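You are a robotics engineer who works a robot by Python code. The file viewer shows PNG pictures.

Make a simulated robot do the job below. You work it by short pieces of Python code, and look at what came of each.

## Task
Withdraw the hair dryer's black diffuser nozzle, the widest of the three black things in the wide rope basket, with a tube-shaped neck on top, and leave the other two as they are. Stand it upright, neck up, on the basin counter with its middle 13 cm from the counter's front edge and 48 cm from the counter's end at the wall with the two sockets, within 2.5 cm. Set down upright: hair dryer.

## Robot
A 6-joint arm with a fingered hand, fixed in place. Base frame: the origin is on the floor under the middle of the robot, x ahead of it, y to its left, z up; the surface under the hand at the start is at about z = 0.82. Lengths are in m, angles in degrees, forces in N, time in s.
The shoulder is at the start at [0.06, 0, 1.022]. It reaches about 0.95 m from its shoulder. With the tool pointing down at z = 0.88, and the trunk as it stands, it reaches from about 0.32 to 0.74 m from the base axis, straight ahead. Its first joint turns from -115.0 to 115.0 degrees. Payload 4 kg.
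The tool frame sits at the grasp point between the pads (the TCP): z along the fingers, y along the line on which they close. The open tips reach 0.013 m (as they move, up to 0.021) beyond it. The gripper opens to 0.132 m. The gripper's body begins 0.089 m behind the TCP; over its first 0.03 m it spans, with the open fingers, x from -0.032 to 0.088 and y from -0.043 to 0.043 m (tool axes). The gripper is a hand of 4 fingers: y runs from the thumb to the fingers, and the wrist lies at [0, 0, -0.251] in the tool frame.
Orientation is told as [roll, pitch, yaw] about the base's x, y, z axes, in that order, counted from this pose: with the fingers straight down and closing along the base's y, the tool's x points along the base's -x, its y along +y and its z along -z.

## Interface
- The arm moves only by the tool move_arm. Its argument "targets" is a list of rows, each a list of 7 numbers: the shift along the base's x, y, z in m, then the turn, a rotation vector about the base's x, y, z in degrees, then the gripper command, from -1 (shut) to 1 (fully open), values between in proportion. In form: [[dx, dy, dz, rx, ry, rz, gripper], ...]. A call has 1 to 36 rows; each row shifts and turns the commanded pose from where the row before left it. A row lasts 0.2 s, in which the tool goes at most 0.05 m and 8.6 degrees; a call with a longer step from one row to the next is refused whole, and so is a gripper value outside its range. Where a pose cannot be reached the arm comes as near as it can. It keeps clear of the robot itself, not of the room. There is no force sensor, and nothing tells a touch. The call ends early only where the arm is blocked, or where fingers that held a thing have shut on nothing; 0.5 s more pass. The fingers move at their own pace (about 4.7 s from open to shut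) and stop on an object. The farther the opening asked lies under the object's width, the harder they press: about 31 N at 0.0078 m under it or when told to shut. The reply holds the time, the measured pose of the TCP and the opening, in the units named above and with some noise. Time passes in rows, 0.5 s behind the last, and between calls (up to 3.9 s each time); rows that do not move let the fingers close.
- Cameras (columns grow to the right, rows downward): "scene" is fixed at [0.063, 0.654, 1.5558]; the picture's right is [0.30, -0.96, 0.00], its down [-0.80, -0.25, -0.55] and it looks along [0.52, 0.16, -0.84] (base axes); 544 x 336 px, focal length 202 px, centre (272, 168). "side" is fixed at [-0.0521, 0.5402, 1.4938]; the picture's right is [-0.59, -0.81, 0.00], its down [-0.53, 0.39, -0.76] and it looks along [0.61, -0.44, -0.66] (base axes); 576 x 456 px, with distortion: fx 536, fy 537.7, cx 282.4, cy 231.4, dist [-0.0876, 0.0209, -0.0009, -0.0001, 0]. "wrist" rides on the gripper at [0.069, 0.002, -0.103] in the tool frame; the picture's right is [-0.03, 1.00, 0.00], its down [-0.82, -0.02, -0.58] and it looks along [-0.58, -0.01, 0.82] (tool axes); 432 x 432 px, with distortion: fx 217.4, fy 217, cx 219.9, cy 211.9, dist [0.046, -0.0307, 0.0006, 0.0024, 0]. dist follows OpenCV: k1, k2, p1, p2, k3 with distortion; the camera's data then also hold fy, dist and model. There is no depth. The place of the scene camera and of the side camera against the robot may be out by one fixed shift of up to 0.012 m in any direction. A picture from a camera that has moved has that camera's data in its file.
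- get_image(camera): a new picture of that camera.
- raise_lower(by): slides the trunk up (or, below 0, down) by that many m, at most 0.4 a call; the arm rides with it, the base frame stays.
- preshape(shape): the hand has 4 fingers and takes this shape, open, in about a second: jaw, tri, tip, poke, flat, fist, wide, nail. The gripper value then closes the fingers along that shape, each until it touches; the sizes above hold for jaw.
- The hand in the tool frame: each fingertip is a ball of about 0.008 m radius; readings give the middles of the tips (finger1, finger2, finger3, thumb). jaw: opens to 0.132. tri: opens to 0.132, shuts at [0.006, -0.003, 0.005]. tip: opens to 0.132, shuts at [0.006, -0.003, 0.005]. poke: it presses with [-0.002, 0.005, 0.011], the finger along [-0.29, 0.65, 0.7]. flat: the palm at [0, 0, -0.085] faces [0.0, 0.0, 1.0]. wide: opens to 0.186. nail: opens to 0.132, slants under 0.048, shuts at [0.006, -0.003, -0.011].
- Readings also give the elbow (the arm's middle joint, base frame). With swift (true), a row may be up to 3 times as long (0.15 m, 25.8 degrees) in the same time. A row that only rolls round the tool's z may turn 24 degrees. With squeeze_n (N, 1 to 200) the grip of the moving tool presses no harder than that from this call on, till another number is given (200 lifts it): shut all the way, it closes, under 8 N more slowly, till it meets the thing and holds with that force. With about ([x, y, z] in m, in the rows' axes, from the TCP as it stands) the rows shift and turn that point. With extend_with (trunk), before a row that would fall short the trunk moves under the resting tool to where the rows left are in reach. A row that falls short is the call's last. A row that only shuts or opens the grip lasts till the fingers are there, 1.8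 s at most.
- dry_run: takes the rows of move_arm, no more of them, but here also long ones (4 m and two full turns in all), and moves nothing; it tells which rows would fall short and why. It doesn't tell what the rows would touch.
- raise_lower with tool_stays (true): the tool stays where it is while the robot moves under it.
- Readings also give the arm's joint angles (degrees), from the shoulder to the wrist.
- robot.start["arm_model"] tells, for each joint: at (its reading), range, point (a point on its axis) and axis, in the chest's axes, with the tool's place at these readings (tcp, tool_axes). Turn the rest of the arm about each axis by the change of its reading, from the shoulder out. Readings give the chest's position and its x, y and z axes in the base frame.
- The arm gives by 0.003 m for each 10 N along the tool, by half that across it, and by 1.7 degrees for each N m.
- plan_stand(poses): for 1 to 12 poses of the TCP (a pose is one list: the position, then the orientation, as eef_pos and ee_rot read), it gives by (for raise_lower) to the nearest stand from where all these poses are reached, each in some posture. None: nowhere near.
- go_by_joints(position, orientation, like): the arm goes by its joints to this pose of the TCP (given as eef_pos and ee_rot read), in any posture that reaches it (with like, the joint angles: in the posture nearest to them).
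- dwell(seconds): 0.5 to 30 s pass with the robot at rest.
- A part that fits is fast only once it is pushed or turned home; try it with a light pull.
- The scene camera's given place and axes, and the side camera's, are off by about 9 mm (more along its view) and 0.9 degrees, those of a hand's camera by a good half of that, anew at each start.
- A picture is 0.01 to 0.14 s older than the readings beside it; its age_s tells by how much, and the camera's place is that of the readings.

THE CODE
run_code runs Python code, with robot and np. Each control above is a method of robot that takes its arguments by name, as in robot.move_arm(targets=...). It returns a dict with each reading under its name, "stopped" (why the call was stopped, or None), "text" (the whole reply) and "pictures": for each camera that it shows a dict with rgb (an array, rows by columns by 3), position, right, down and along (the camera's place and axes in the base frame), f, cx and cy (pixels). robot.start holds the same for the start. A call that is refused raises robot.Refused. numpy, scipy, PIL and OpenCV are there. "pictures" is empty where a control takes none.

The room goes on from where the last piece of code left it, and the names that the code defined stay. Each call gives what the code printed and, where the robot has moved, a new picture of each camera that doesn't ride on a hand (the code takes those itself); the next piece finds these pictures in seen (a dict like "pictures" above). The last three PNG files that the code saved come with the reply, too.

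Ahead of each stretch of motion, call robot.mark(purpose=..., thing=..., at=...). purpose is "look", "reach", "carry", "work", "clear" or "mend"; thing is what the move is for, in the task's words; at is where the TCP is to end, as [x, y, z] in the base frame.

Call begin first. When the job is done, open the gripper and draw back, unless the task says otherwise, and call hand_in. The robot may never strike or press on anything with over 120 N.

Request:
begin()

```text
The code runs in /workdir/runs/start0.
time_s: 0.0
eef_pos: [0.3582, 0.3223, 1.124]
ee_rot: [-0.1, 0.0, 0.1]
gripper_width: 0.1321
shape: jaw
fingertips: [[0.0176, 0.0741, 0.005], [-0.0175, 0.0742, 0.0051], [-0.0193, -0.0742, 0.005], [0.018, -0.0738, 0.0052]]
joint angles: [-47.2, 15.2, 0.0, 84.3, 0.0, 80.4, -42.8]
elbow: [0.1534, 0.101, 1.3878]
trunk travel left (down, up): [-0.729, 0.261]
chest position: [-0.0009, 0.0006, 1.0215]
chest axes: [[1.0, 0.0002, 0.0], [-0.0002, 1.0, 0.0], [0.0, 0.0, 1.0]]
at 0 s; pictures: scene, side
```

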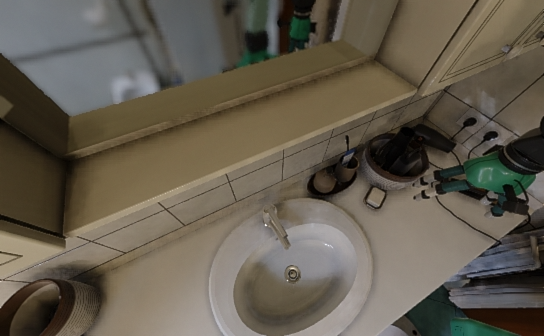

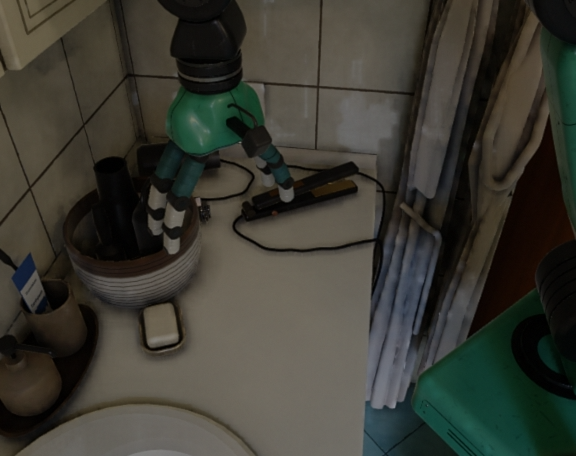

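```python
from PIL import Image
import cv2
print(robot.start.keys())
print(robot.start['arm_model'])
P0 = dict(robot.start['pictures'])
w = robot.get_image(camera='wrist')
print(w['text'])
P0.update(w['pictures'])
for k,v in P0.items():
    print(k,{a:(b if a!='rgb' else b.shape) for a,b in v.items()})
def save(name, rgb, s=2, box=None, gamma=1.0):
    a=np.asarray(rgb)
    if box: a=a[box[1]:box[3],box[0]:box[2]]
    a=(255*(a/255.)**gamma).astype(np.uint8)
    Image.fromarray(a).resize((int(a.shape[1]*s),int(a.shape[0]*s)),Image.BICUBIC).save(name)
save('scene0.png',P0['scene']['rgb'],3,gamma=0.7)
save('side0.png',P0['side']['rgb'],2.5,gamma=0.6)
save('wrist0.png',P0['wrist']['rgb'],2.5,gamma=0.7)
```

```text
dict_keys(['stopped', 'text', 'time_s', 'eef_pos', 'ee_rot', 'gripper_width', 'shape', 'fingertips', 'joint angles', 'elbow', 'trunk travel left (down, up)', 'chest position', 'chest axes', 'pictures', 'arm_model'])
{'at': [-47.22, 15.23, 0.0, 84.33, -0.01, 80.44, -42.79], 'range': [[-112.0, 112.0], [-18.0, 155.0], [0.0, 0.0], [2.0, 147.0], [-164.0, 164.0], [-115.0, 115.0], [-172.0, 172.0]], 'point': [[0.06, 0.0, -0.1], [0.06, 0.0, 0.0], [0.0809, 0.0225, 0.1128], [0.154, 0.1016, 0.3664], [0.2225, 0.1756, 0.3872], [0.3592, 0.3233, 0.3533], [0.3592, 0.3233, 0.2833]], 'axis': [[0.0, 0.0, -1.0], [-0.734, 0.6792, 0.0], [0.0, 0.0, 0.0], [-0.734, 0.6792, 0.0], [0.6698, 0.7238, -0.1661], [-0.734, 0.6792, -0.0001], [0.0001, 0.0, -1.0]], 'slides': [False, False, False, False, False, False, False], 'tcp': [0.3592, 0.3233, 0.1019], 'tool_axes': [[-1.0, -0.0002, -0.0001], [-0.0002, 1.0, 0.0], [0.0001, 0.0, -1.0]]}
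taken
scene {'position': array([0.063 , 0.654 , 1.5558]), 'right': array([ 0.2957, -0.9553,  0.    ]), 'down': array([-0.7982, -0.2471, -0.5494]), 'along': array([ 0.5248,  0.1625, -0.8356]), 'f': 202.4, 'cx': 272.0, 'cy': 168.0, 'age_s': 0.091, 'rgb': (336, 544, 3)}
wrist {'position': array([0.2891, 0.324 , 1.2278]), 'right': array([ 2.530e-02,  9.997e-01, -1.000e-04]), 'down': array([ 0.8159, -0.0204,  0.5778]), 'along': array([ 0.5776, -0.0147, -0.8163]), 'f': 217.4, 'cx': 219.9, 'cy': 211.9, 'fy': 217.0, 'dist': array([ 0.046 , -0.0307,  0.0006,  0.0024,  0.    ]), 'model': 'radial', 'age_s': 0.094, 'rgb': (432, 432, 3)}
side {'position': array([-0.0521,  0.5402,  1.4938]), 'right': array([-0.588 , -0.8088,  0.    ]), 'down': array([-0.5304,  0.3856, -0.755 ]), 'along': array([ 0.6107, -0.444 , -0.6557]), 'f': 536.0, 'cx': 282.4, 'cy': 231.4, 'fy': 537.7, 'dist': array([-0.0876,  0.0209, -0.0009, -0.0001,  0.    ]), 'model': 'radial', 'age_s': 0.104, 'rgb': (456, 576, 3)}
at 0 s; pictures: scene0.png, side0.png, wrist0.png
```

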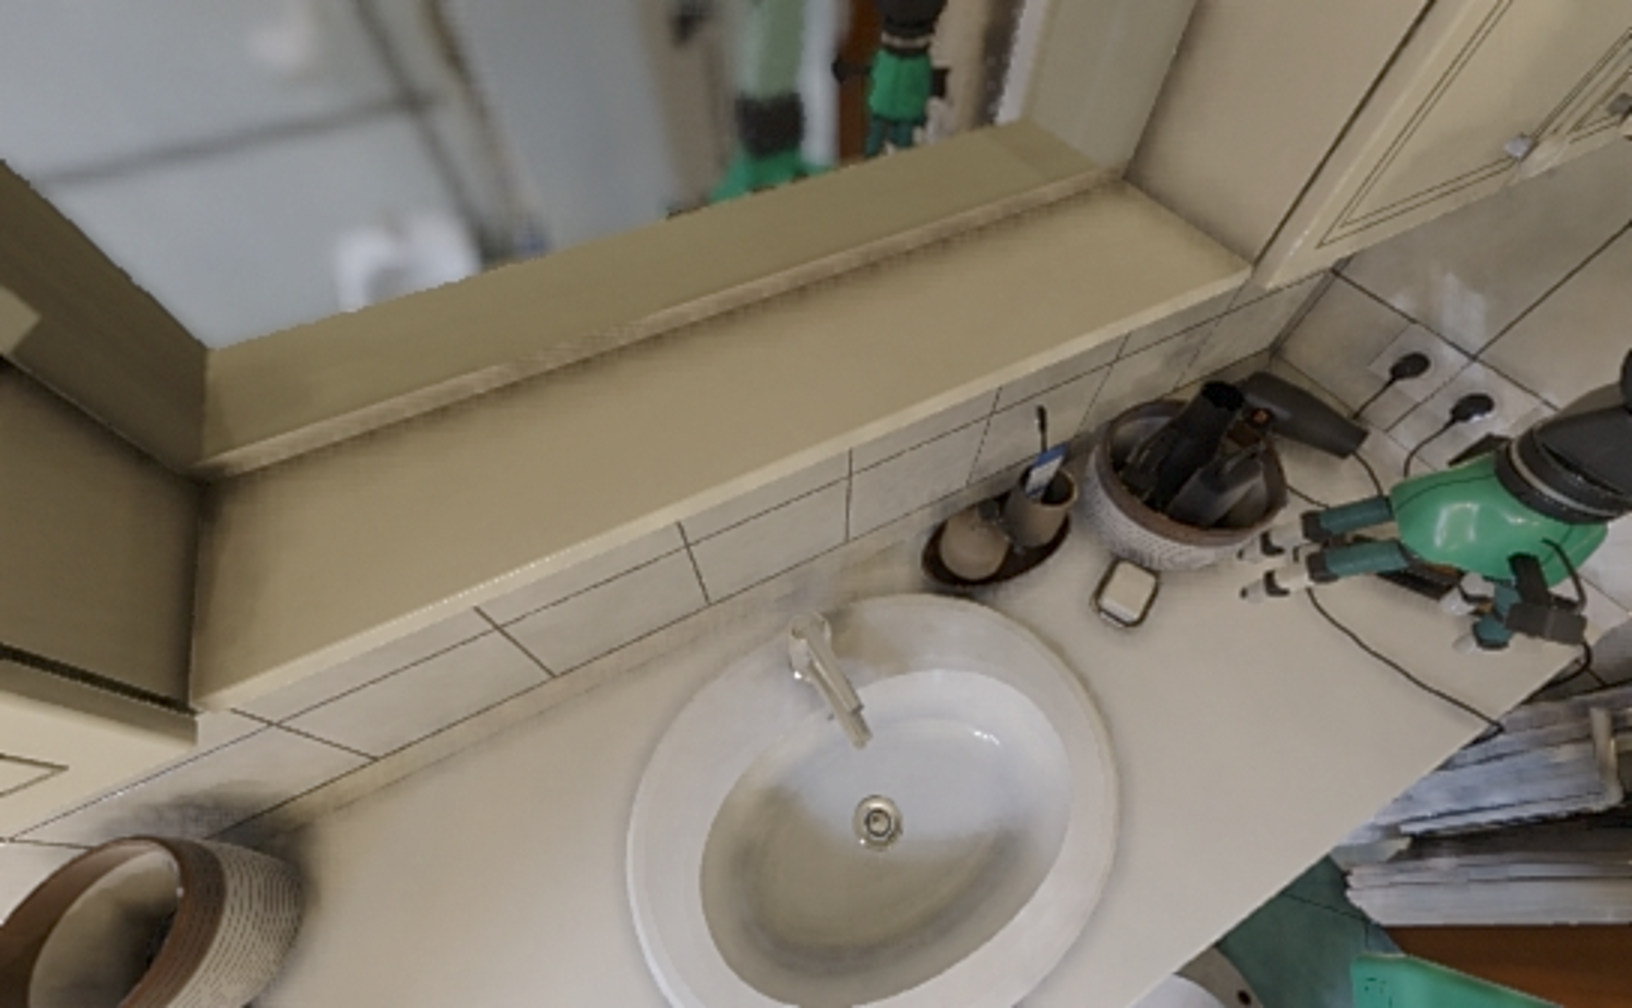

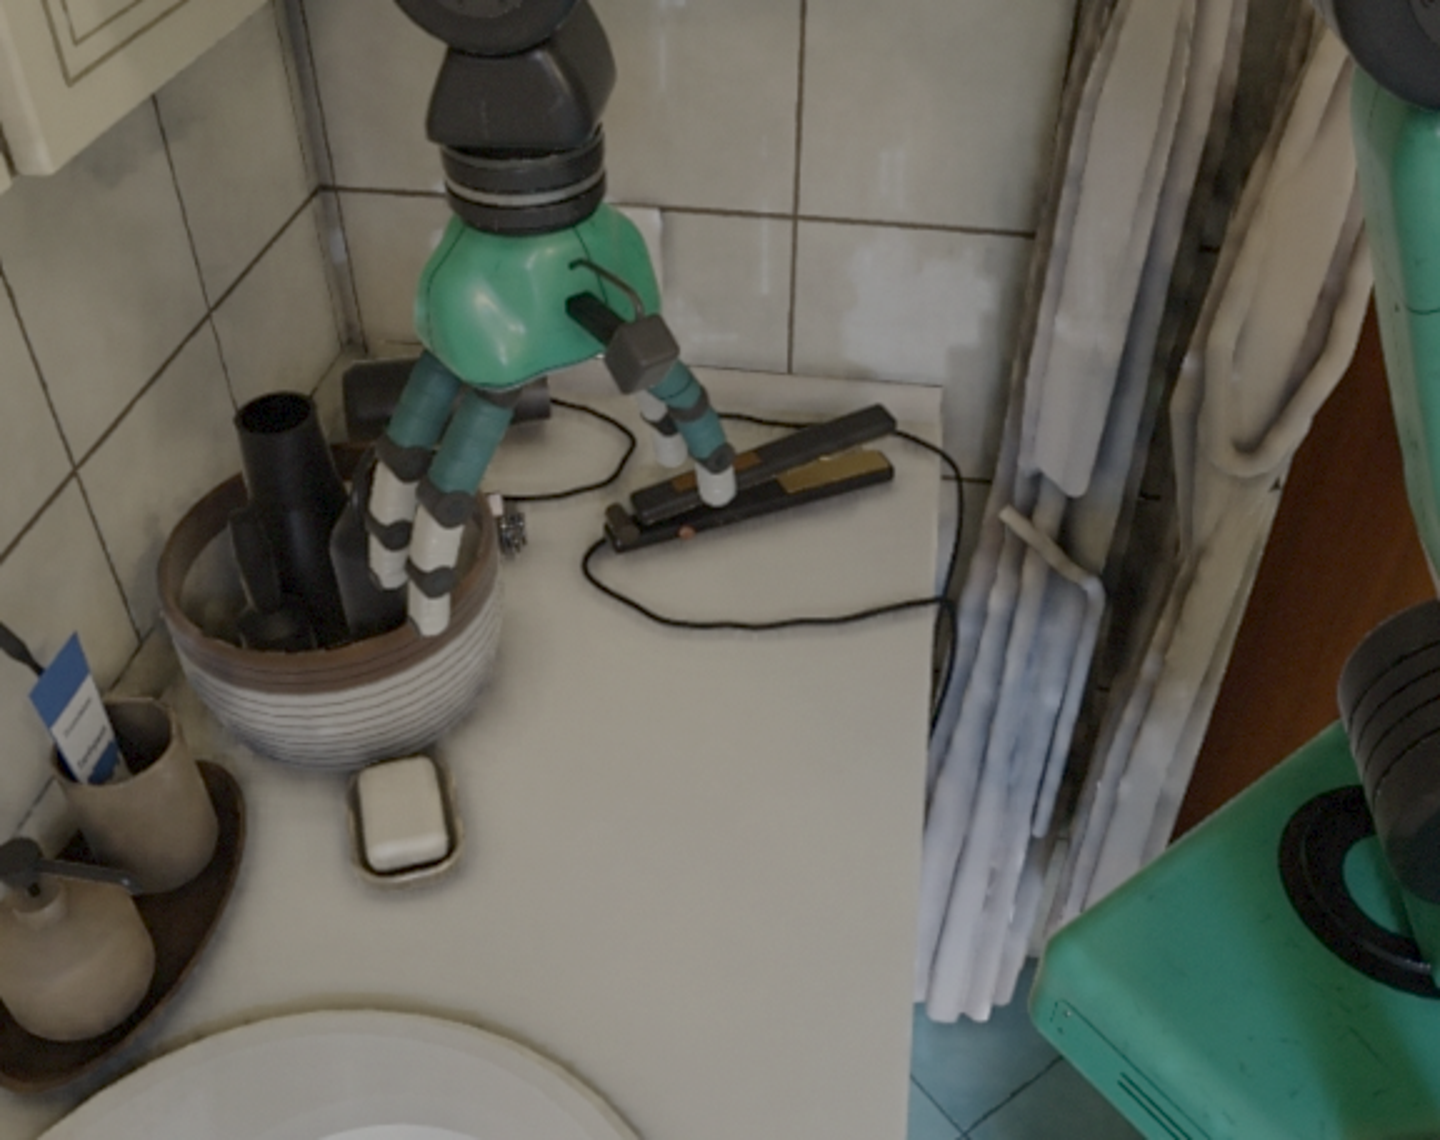

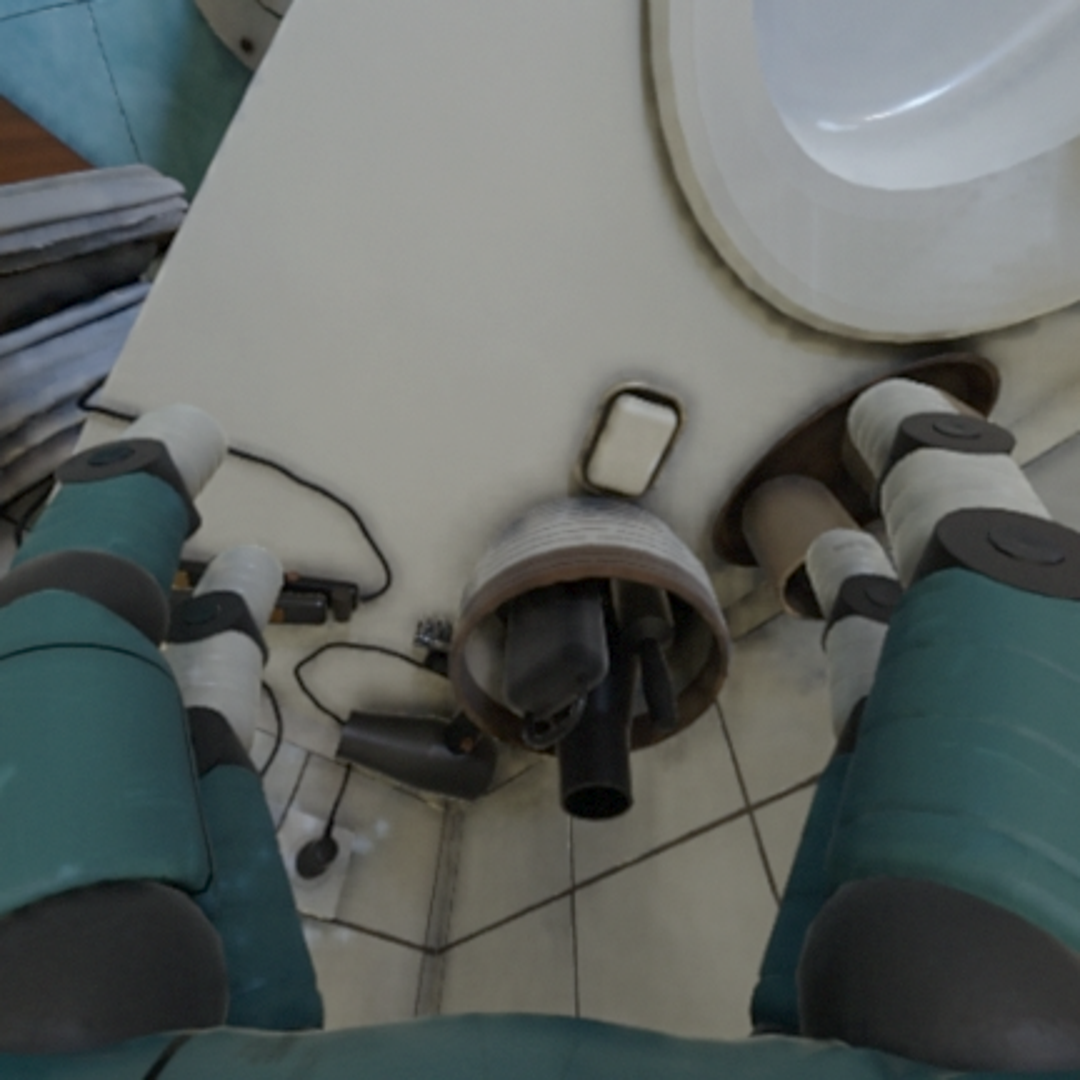

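```python
def grab(cam,n=8):
    ims=[];p=None
    for i in range(n):
        p=robot.get_image(camera=cam)['pictures'][cam]
        ims.append(p['rgb'].astype(float))
    p=dict(p); p['rgb']=np.mean(ims,0)
    return p
A={c:grab(c,10) for c in ['scene','side','wrist']}
def save(name, rgb, s=2, box=None, gamma=1.0, grid=None, gain=1.0):
    a=np.asarray(rgb).astype(float)
    if box is None: box=(0,0,a.shape[1],a.shape[0])
    a=a[box[1]:box[3],box[0]:box[2]]
    a=np.clip(255*gain*(a/255.)**gamma,0,255).astype(np.float32)
    a=cv2.resize(a,None,fx=s,fy=s,interpolation=cv2.INTER_CUBIC)
    a=np.ascontiguousarray(np.clip(a,0,255).astype(np.uint8))
    if grid:
        for u in range((box[0]//grid+1)*grid,box[2],grid):
            x=int((u-box[0]+0.5)*s); cv2.line(a,(x,0),(x,10),(255,255,0),1); cv2.putText(a,str(u),(x-12,22),0,0.4,(255,255,0),1)
            for v in range((box[1]//grid+1)*grid,box[3],grid):
                y=int((v-box[1]+0.5)*s); cv2.circle(a,(x,y),1,(255,255,0),-1)
        for v in range((box[1]//grid+1)*grid,box[3],grid):
            y=int((v-box[1]+0.5)*s); cv2.line(a,(0,y),(10,y),(255,255,0),1); cv2.putText(a,str(v),(12,y+4),0,0.4,(255,255,0),1)
    Image.fromarray(a).save(name)
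    return a
save('a.png',A['scene']['rgb'],10,(350,110,460,215),0.5,10)
save('b.png',A['side']['rgb'],6,(50,135,230,320),0.45,10)
save('c.png',A['wrist']['rgb'],8,(170,190,305,340),0.5,10);
```

```text
at 0 s; pictures: a.png, b.png, c.png
```

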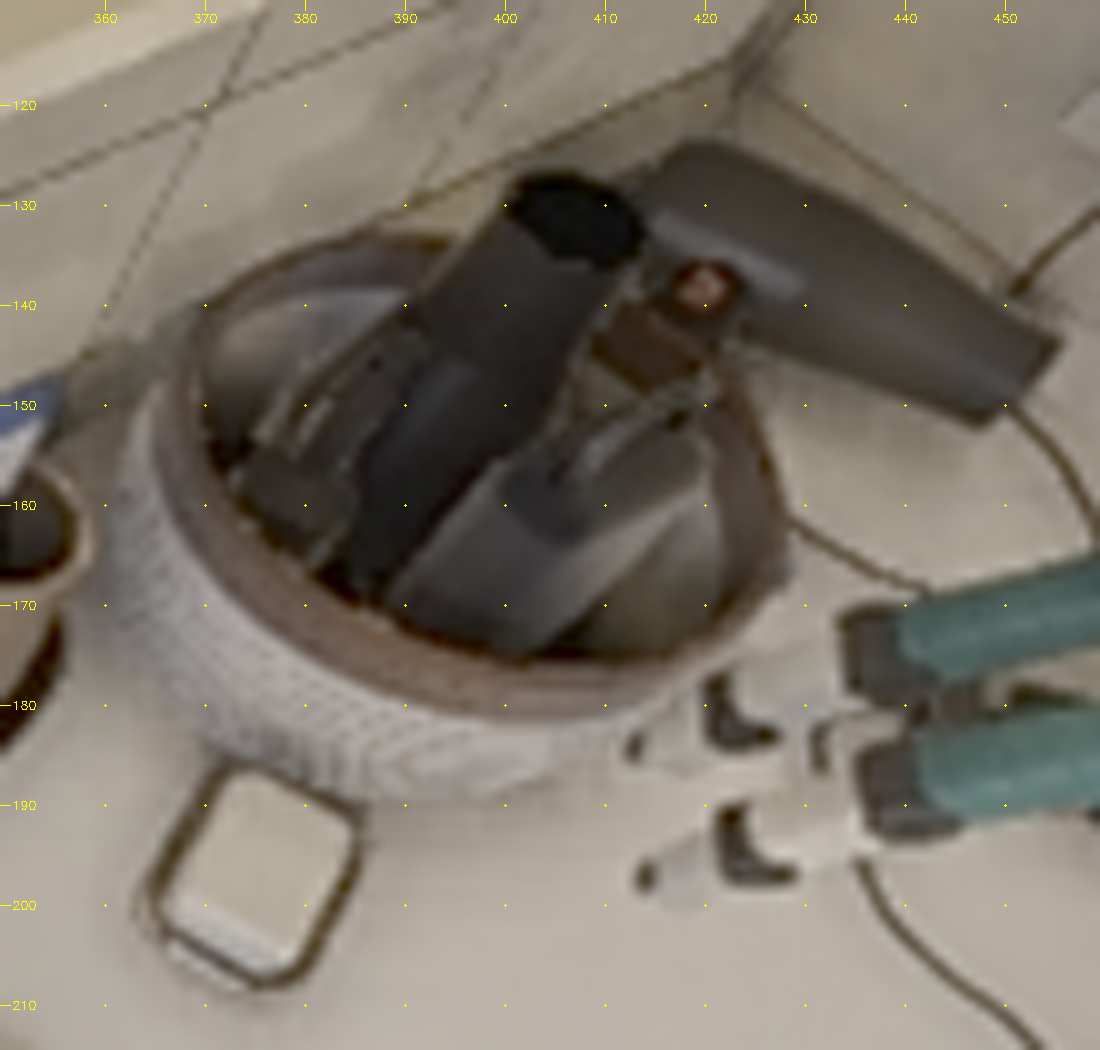

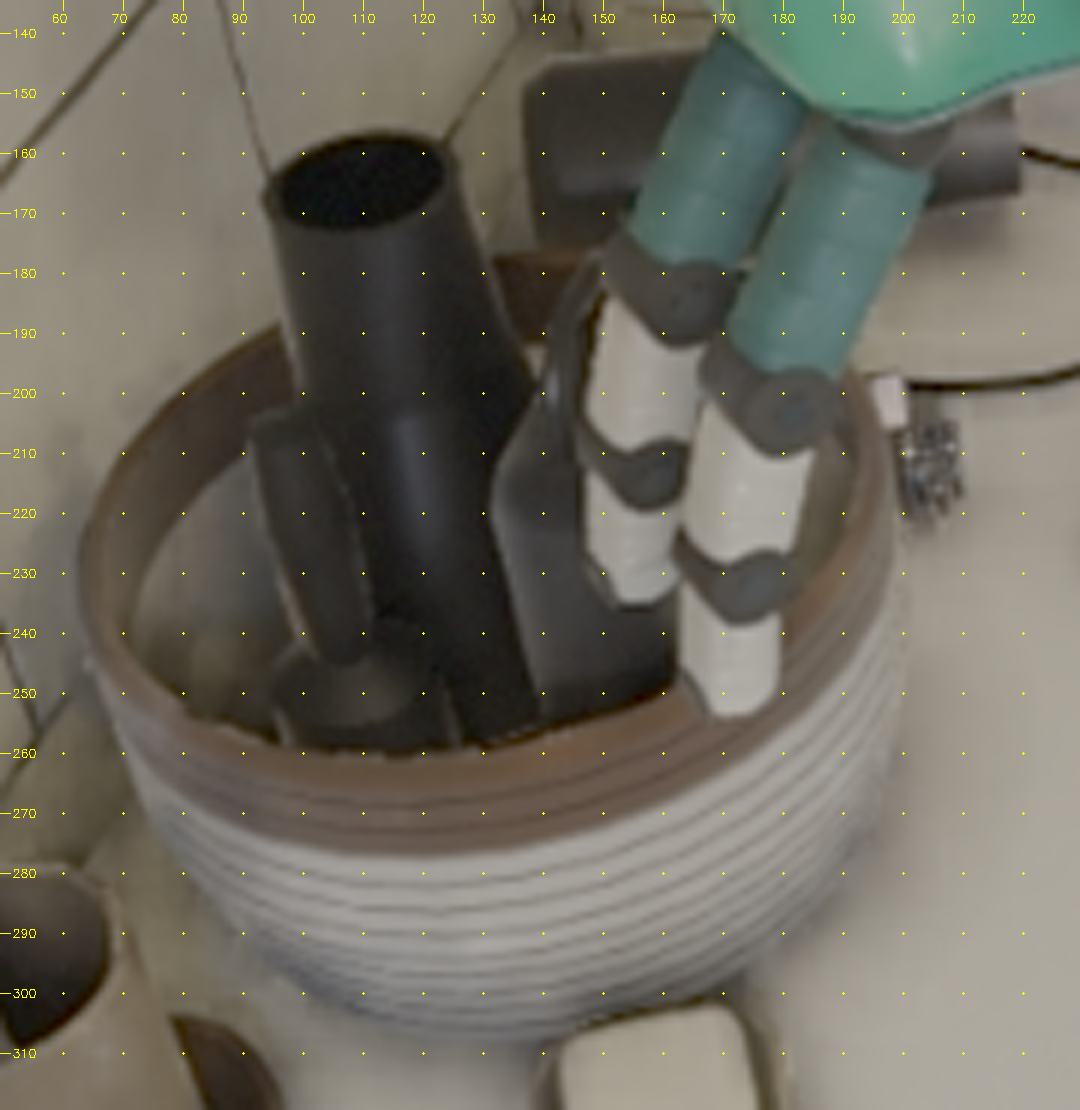

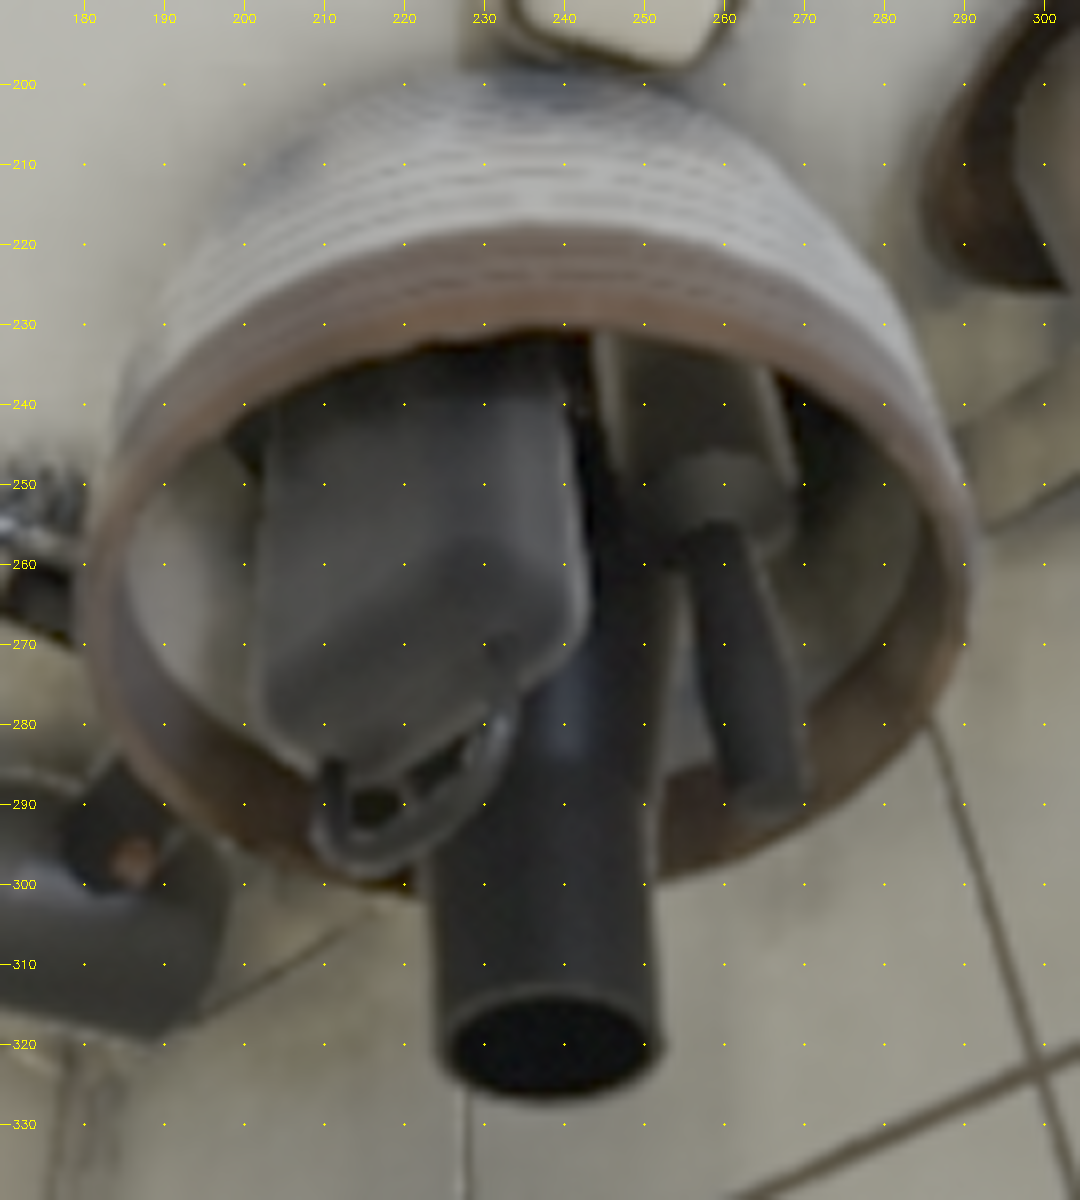

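```python
from scipy.optimize import least_squares
from scipy.spatial.transform import Rotation as Rot
np.set_printoptions(precision=4,suppress=True)
def KD(c):
    K=np.array([[c['f'],0,c['cx']],[0,c.get('fy',c['f']),c['cy']],[0,0,1.]])
    return K,np.array(c.get('dist',np.zeros(5)),float)
def RM(c):
    R=np.array([c['right'],c['down'],c['along']],float)
    U,_,V=np.linalg.svd(R); return U@V
def ray(c,u,v):
    K,D=KD(c)
    x=cv2.undistortPoints(np.array([[[u,v]]],float),K,D)[0,0]
    d=RM(c).T@np.array([x[0],x[1],1]); return np.array(c['position'],float),d/np.linalg.norm(d)
def proj(c,P):
    K,D=KD(c); P=np.atleast_2d(P).astype(float)
    X=(P-c['position'])@RM(c).T
    return cv2.projectPoints(X,np.zeros(3),np.zeros(3),K,D)[0][:,0]
def onz(c,u,v,z):
    o,d=ray(c,u,v); return o+d*(z-o[2])/d[2]
def tri(obs):
    M=np.zeros((3,3));b=np.zeros(3)
    for c,u,v in obs:
        o,d=ray(c,u,v);Q=np.eye(3)-np.outer(d,d);M+=Q;b+=Q@o
    p=np.linalg.solve(M,b)
    return p,[ (proj(c,p)[0]-[u,v]).round(1) for c,u,v in obs]
S,D_,W=A['scene'],A['side'],A['wrist']
print('neck',tri([(S,407,131.3),(D_,109.7,164.6),(W,238.2,319.9)]))
print('brush top',tri([(S,389,143.5),(D_,97.5,205),(W,265,289.5)]))
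save('a.png',A['scene']['rgb'],6,(350,70,544,260),0.6,10)
save('b.png',A['side']['rgb'],4,(110,100,420,330),0.6,20)
save('c.png',A['wrist']['rgb'],3,None,0.6,20);
```

```text
neck (array([0.6889, 0.3448, 1.0166]), [array([-1.6,  1.4]), array([-0.2, -0.8]), array([-1.3,  3. ])])
brush top (array([0.6349, 0.3937, 0.9914]), [array([-1.1,  1.7]), array([-1.1, -0.8]), array([-1.1,  3. ])])
at 0 s; pictures: a.png, b.png, c.png
```

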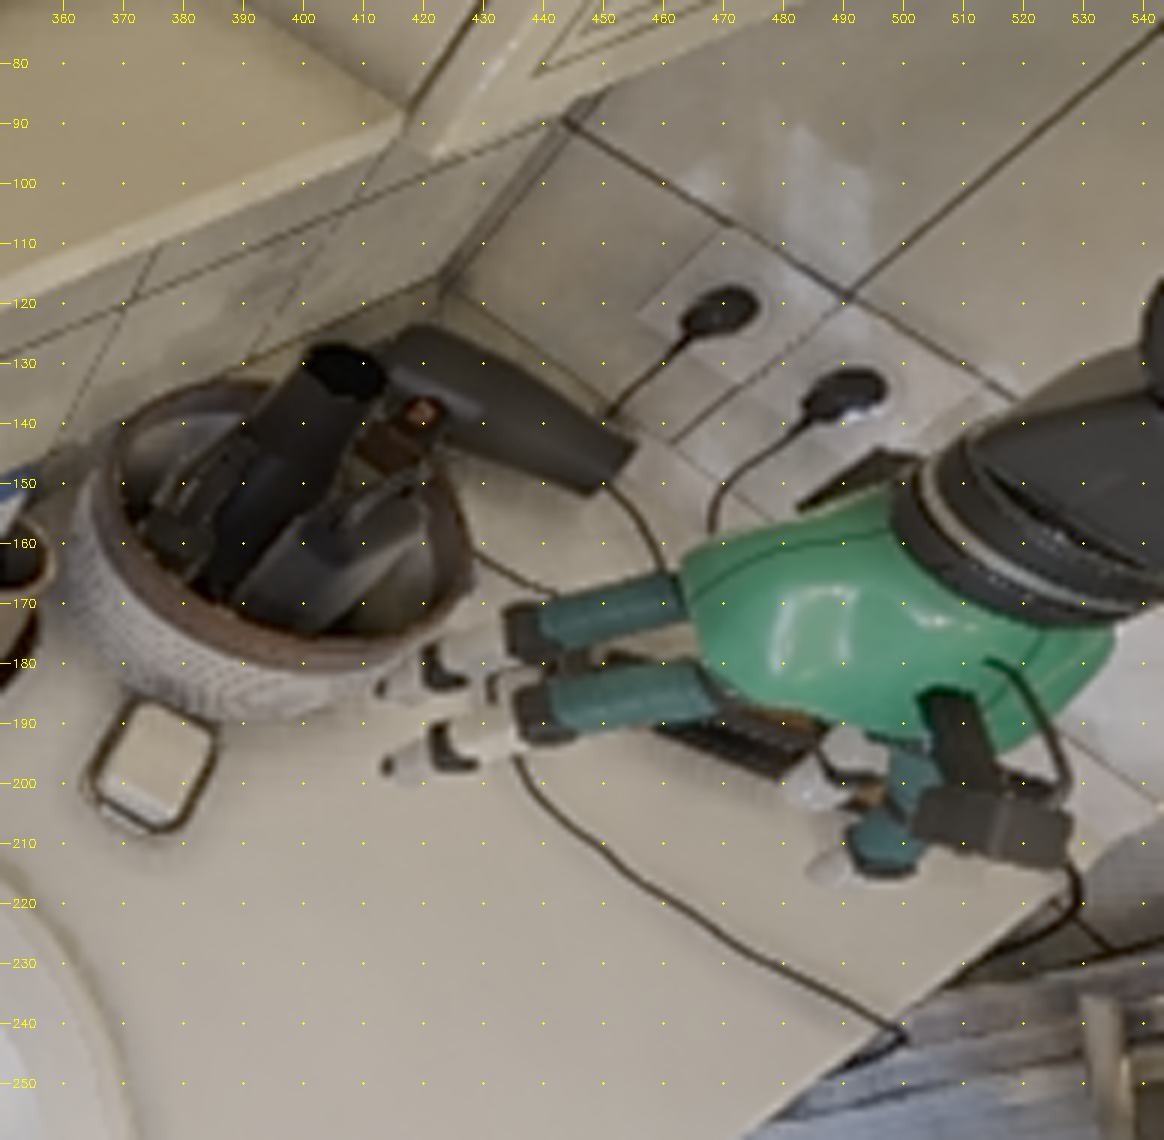

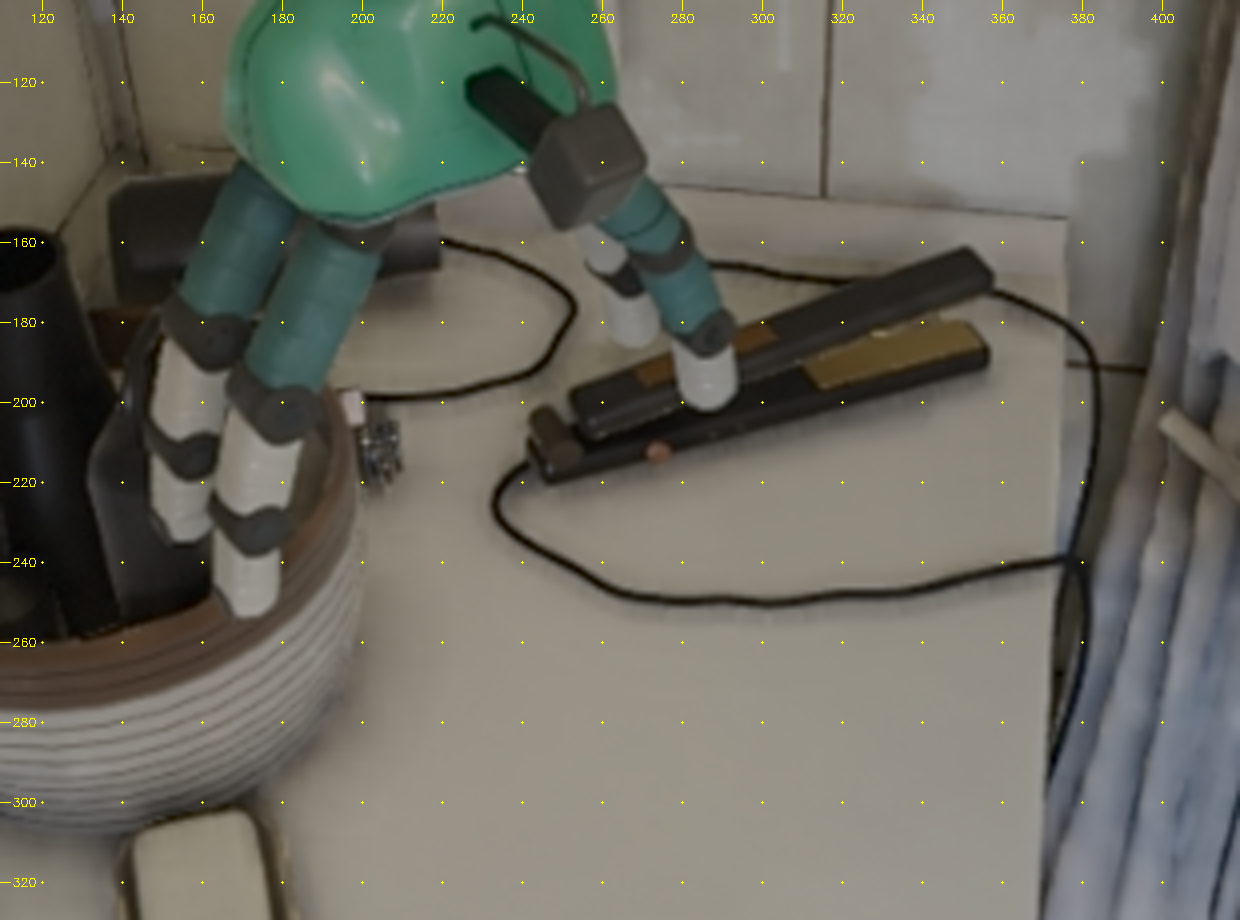

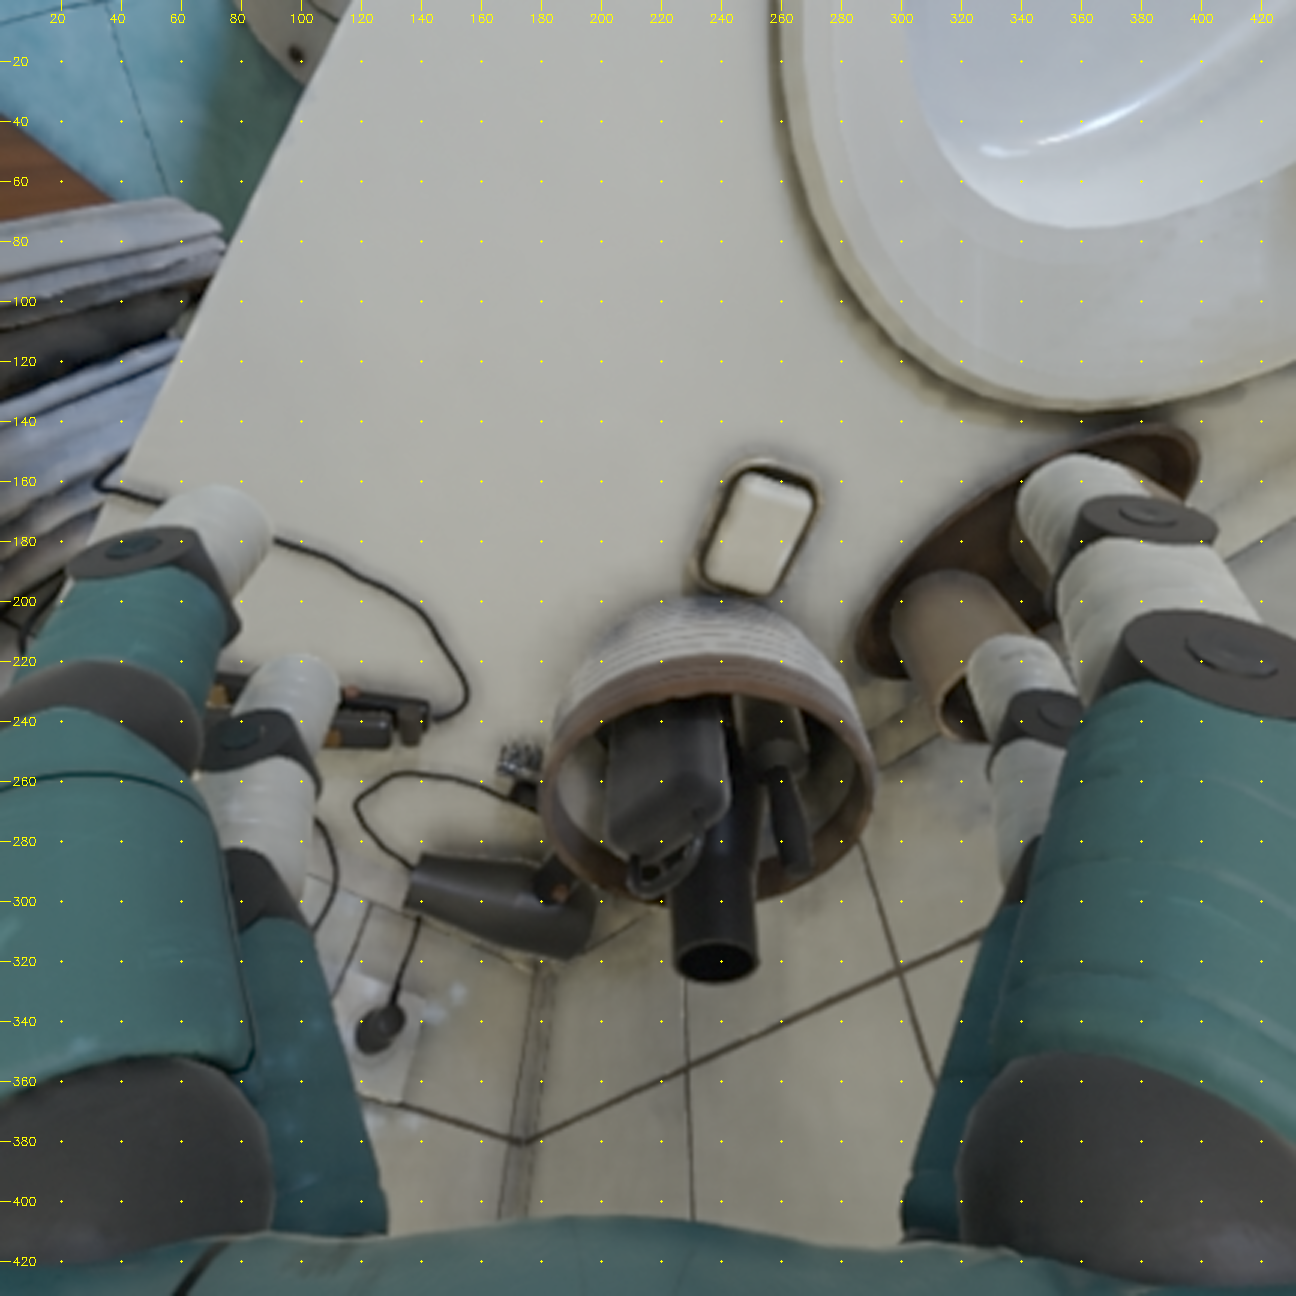

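```python
save('a.png',A['scene']['rgb'],6,(344,0,544,170),0.7,10)
save('b.png',A['side']['rgb'],6,(0,0,180,210),0.6,10)
save('c.png',A['wrist']['rgb'],6,(100,240,330,420),0.6,10);
```

```text
at 0 s; pictures: a.png, b.png, c.png
```

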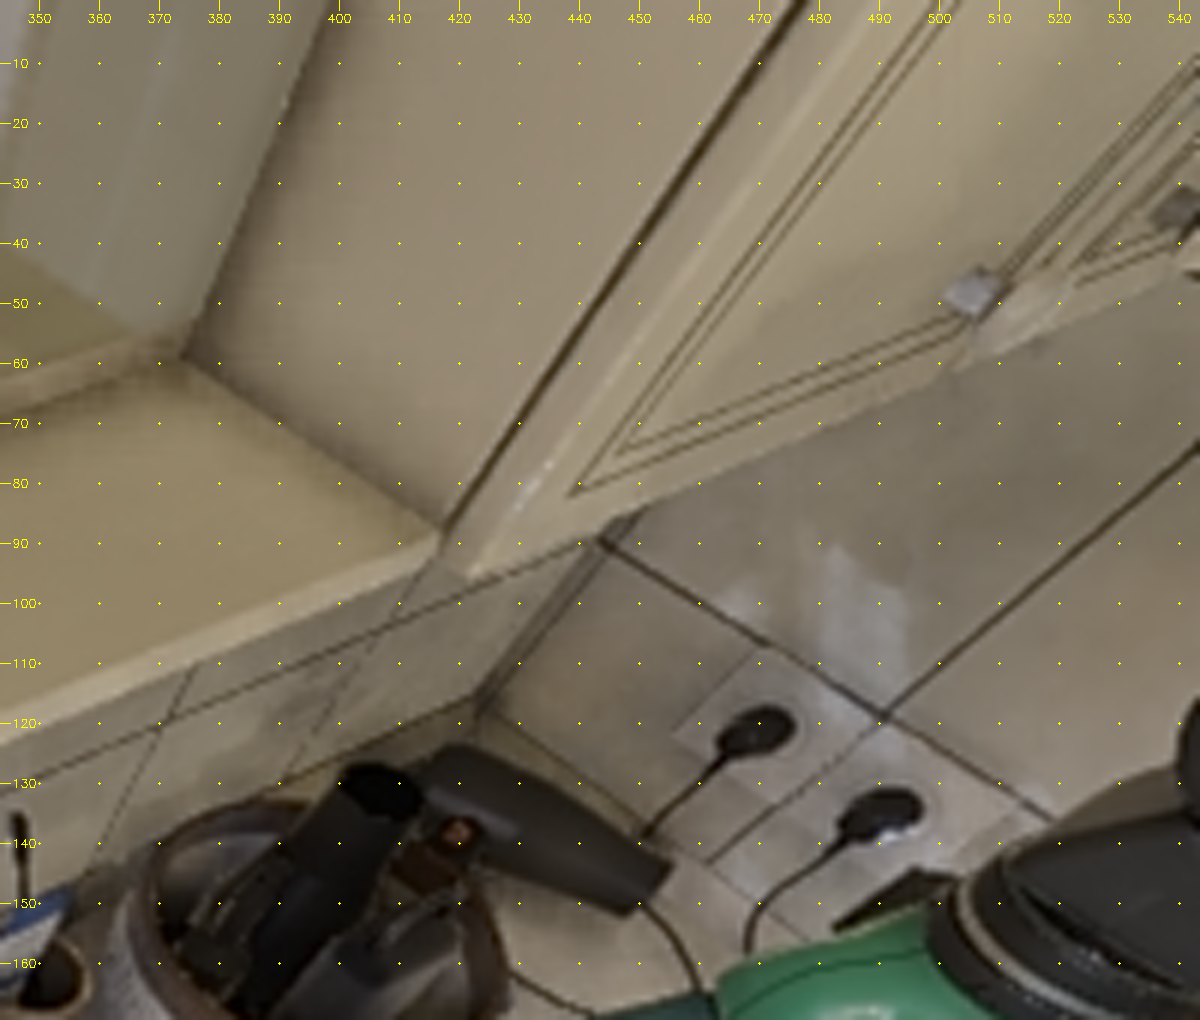

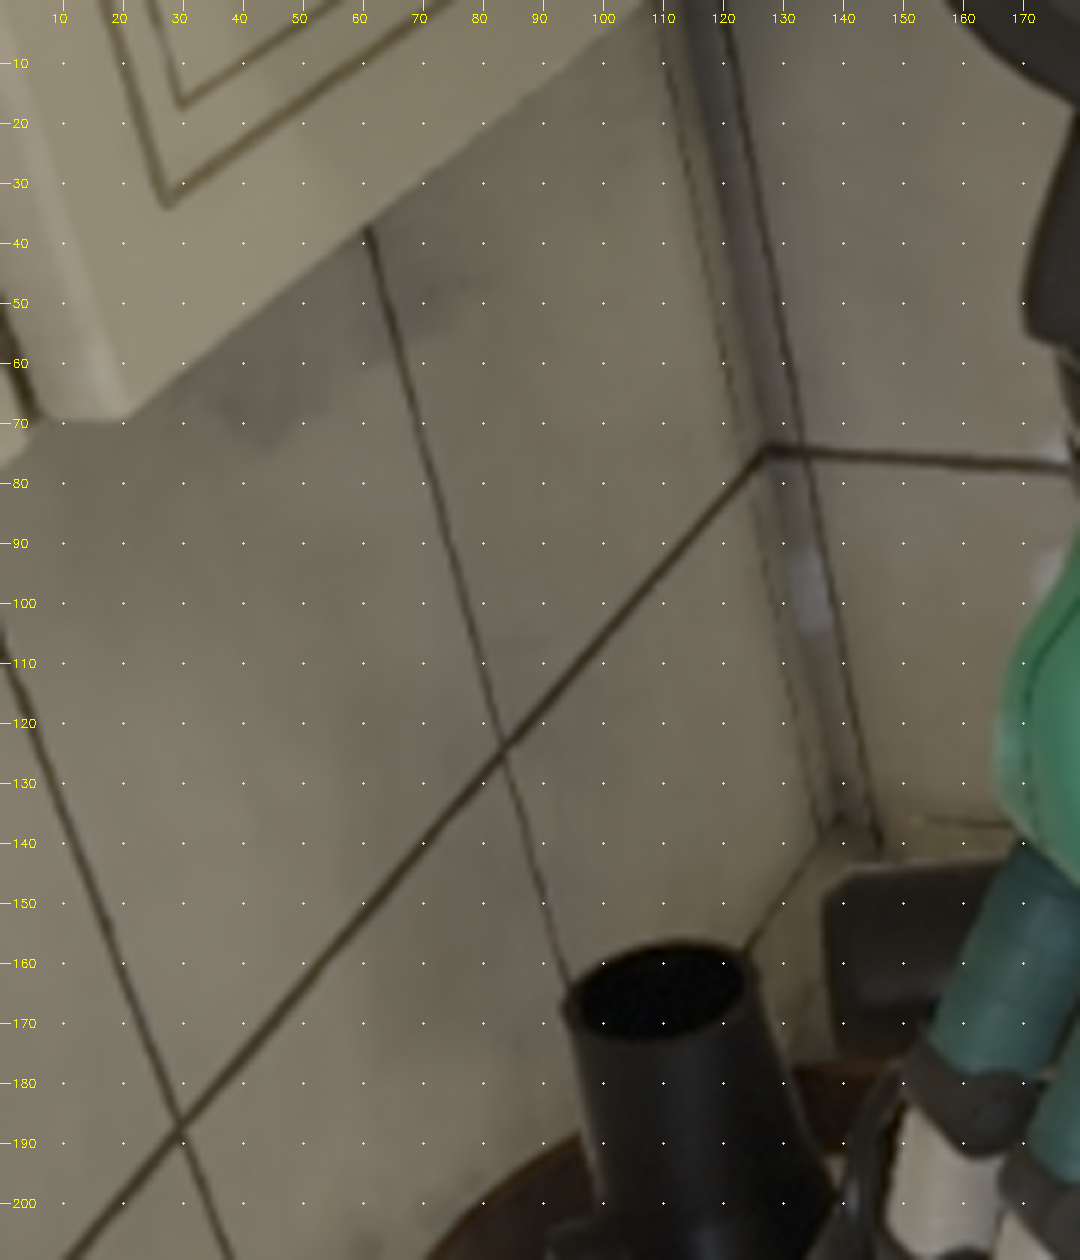

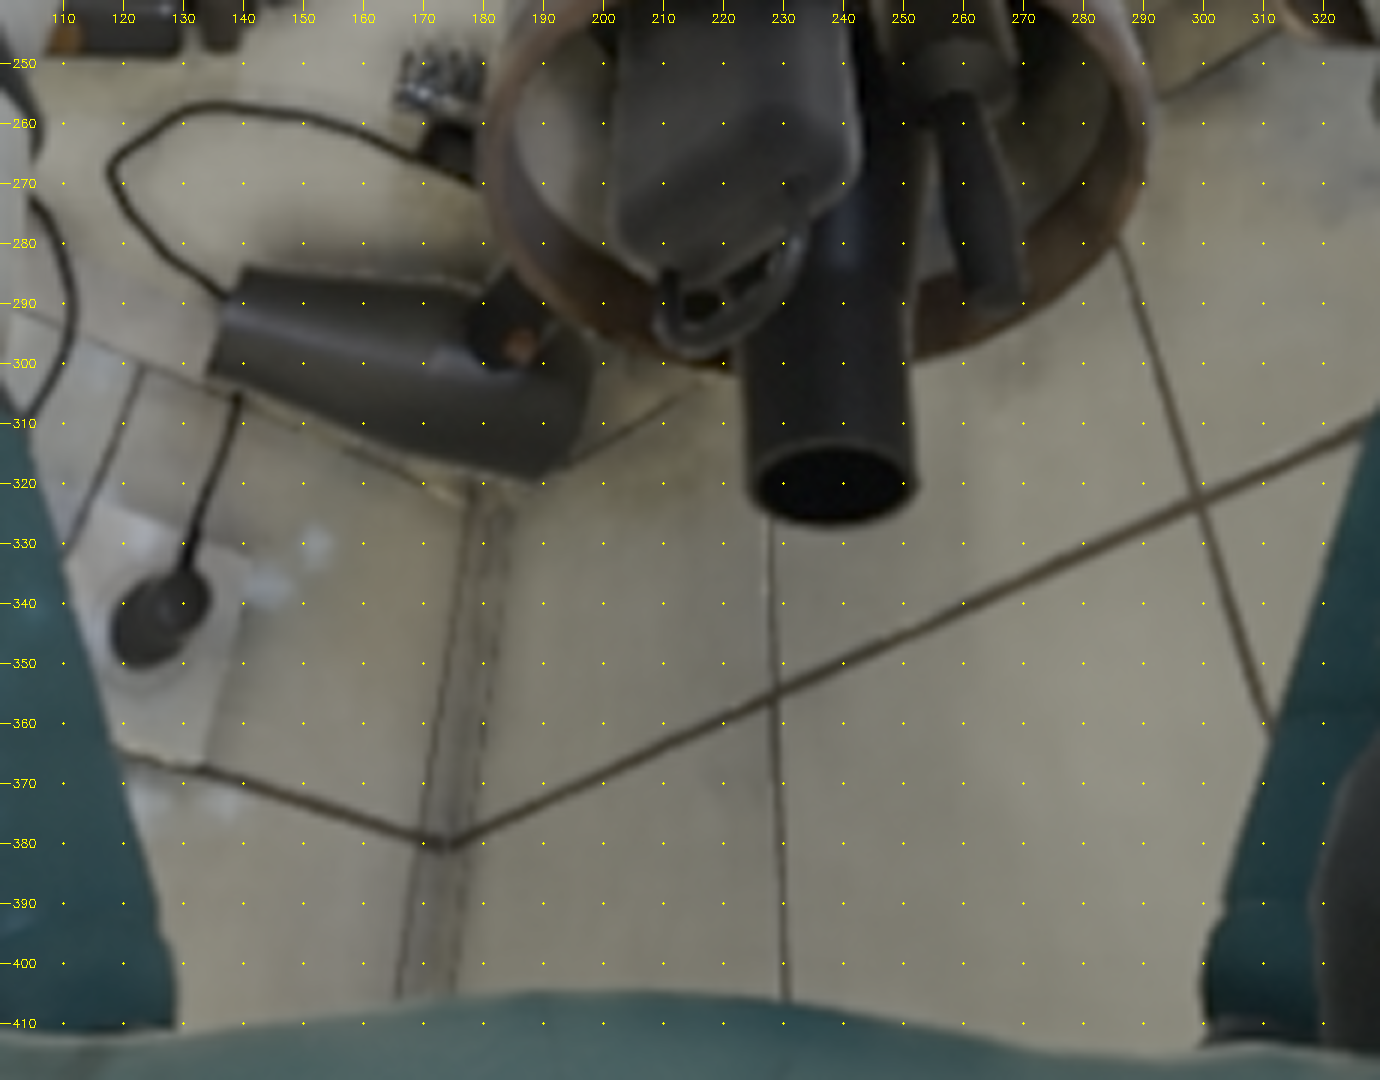

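```python
print('corner',tri([(S,443.2,89.5),(D_,127.3,74.5),(W,174.2,380.4)]))
print('A',tri([(S,406.8,104.5),(D_,83.6,124.3),(W,228.4,355.6)]))
print('B',tri([(S,371.6,119.4),(D_,29.6,187.4),(W,299.3,322.8)]))
print('cab corner',tri([(S,421.8,96),(D_,19.5,69.5)]))
print('cab groove',tri([(S,438.2,82),(D_,27.3,34)]))
print('cab groove2',tri([(S,446,75.3),(D_,29.7,17.2)]))
def Rtool(rpy):
    return Rot.from_euler('xyz',rpy,degrees=True).as_matrix()@np.diag([-1,1,-1.])
st=robot.start
tips=np.array(st['eef_pos'])+np.array(st['fingertips'])@Rtool(st['ee_rot']).T
def over(name,c,pts,s,box,gamma=0.6,rad=None,lines=(),grid=10):
    a=save(name,c['rgb'],s,box,gamma,grid)
    if box is None: box=(0,0)
    for p in pts:
        u,v=proj(c,p)[0]
        r=3 if rad is None else int(rad*c['f']/((p-c['position'])@c['along'])*s)
        cv2.circle(a,(int((u-box[0]+.5)*s),int((v-box[1]+.5)*s)),r,(255,0,0),1)
    for L in lines:
        q=(proj(c,L)-box[:2]+.5)*s
        cv2.polylines(a,[q.astype(np.int32)],False,(0,255,255),1)
    Image.fromarray(a).save(name)
over('a.png',S,tips,8,(400,150,544,240),rad=0.008)
over('b.png',D_,tips,6,(130,130,310,270),rad=0.008)
over('c.png',W,tips,3,None,rad=0.008,grid=20)
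for c,l in [(D_,[(375.5,170),(373.5,230),(369,320),(363,450)]),(W,[(118,0),(75,82),(42,155)]),(S,[(526,218.5),(497,239),(474,258)])]:
    print([onz(c,u,v,0.82) for u,v in l])
```

```text
corner (array([1.0132, 0.1762, 1.0049]), [array([-1.8,  1. ]), array([ 0.2, -0.5]), array([-1.5,  1.9])])
A (array([0.8694, 0.3269, 1.0012]), [array([-1. ,  0.8]), array([-0.1, -0.5]), array([-0.8,  1.4])])
B (array([0.7247, 0.4663, 1.0051]), [array([-1.9,  1.9]), array([ 0.6, -1.7]), array([-0.7,  3.5])])
cab corner (array([0.5093, 0.4571, 1.2751]), [array([-1.5,  0.9]), array([ 0.9, -2.8])])
cab groove (array([0.5304, 0.4368, 1.2995]), [array([-1.2,  0.8]), array([ 0.6, -2.1])])
cab groove2 (array([0.5366, 0.4291, 1.3127]), [array([-0.9,  0.6]), array([ 0.5, -1.6])])
[array([ 0.6214, -0.2045,  0.82  ]), array([ 0.4754, -0.0605,  0.82  ]), array([0.3167, 0.0988, 0.82  ]), array([0.1576, 0.2561, 0.82  ])]
[array([0.2225, 0.187 , 0.82  ]), array([0.3168, 0.0908, 0.82  ]), array([ 0.435 , -0.0216,  0.82  ])]
[array([ 0.5901, -0.1766,  0.82  ]), array([ 0.4734, -0.0516,  0.82  ]), array([0.3798, 0.0402, 0.82  ])]
at 0 s; pictures: a.png, b.png, c.png
```

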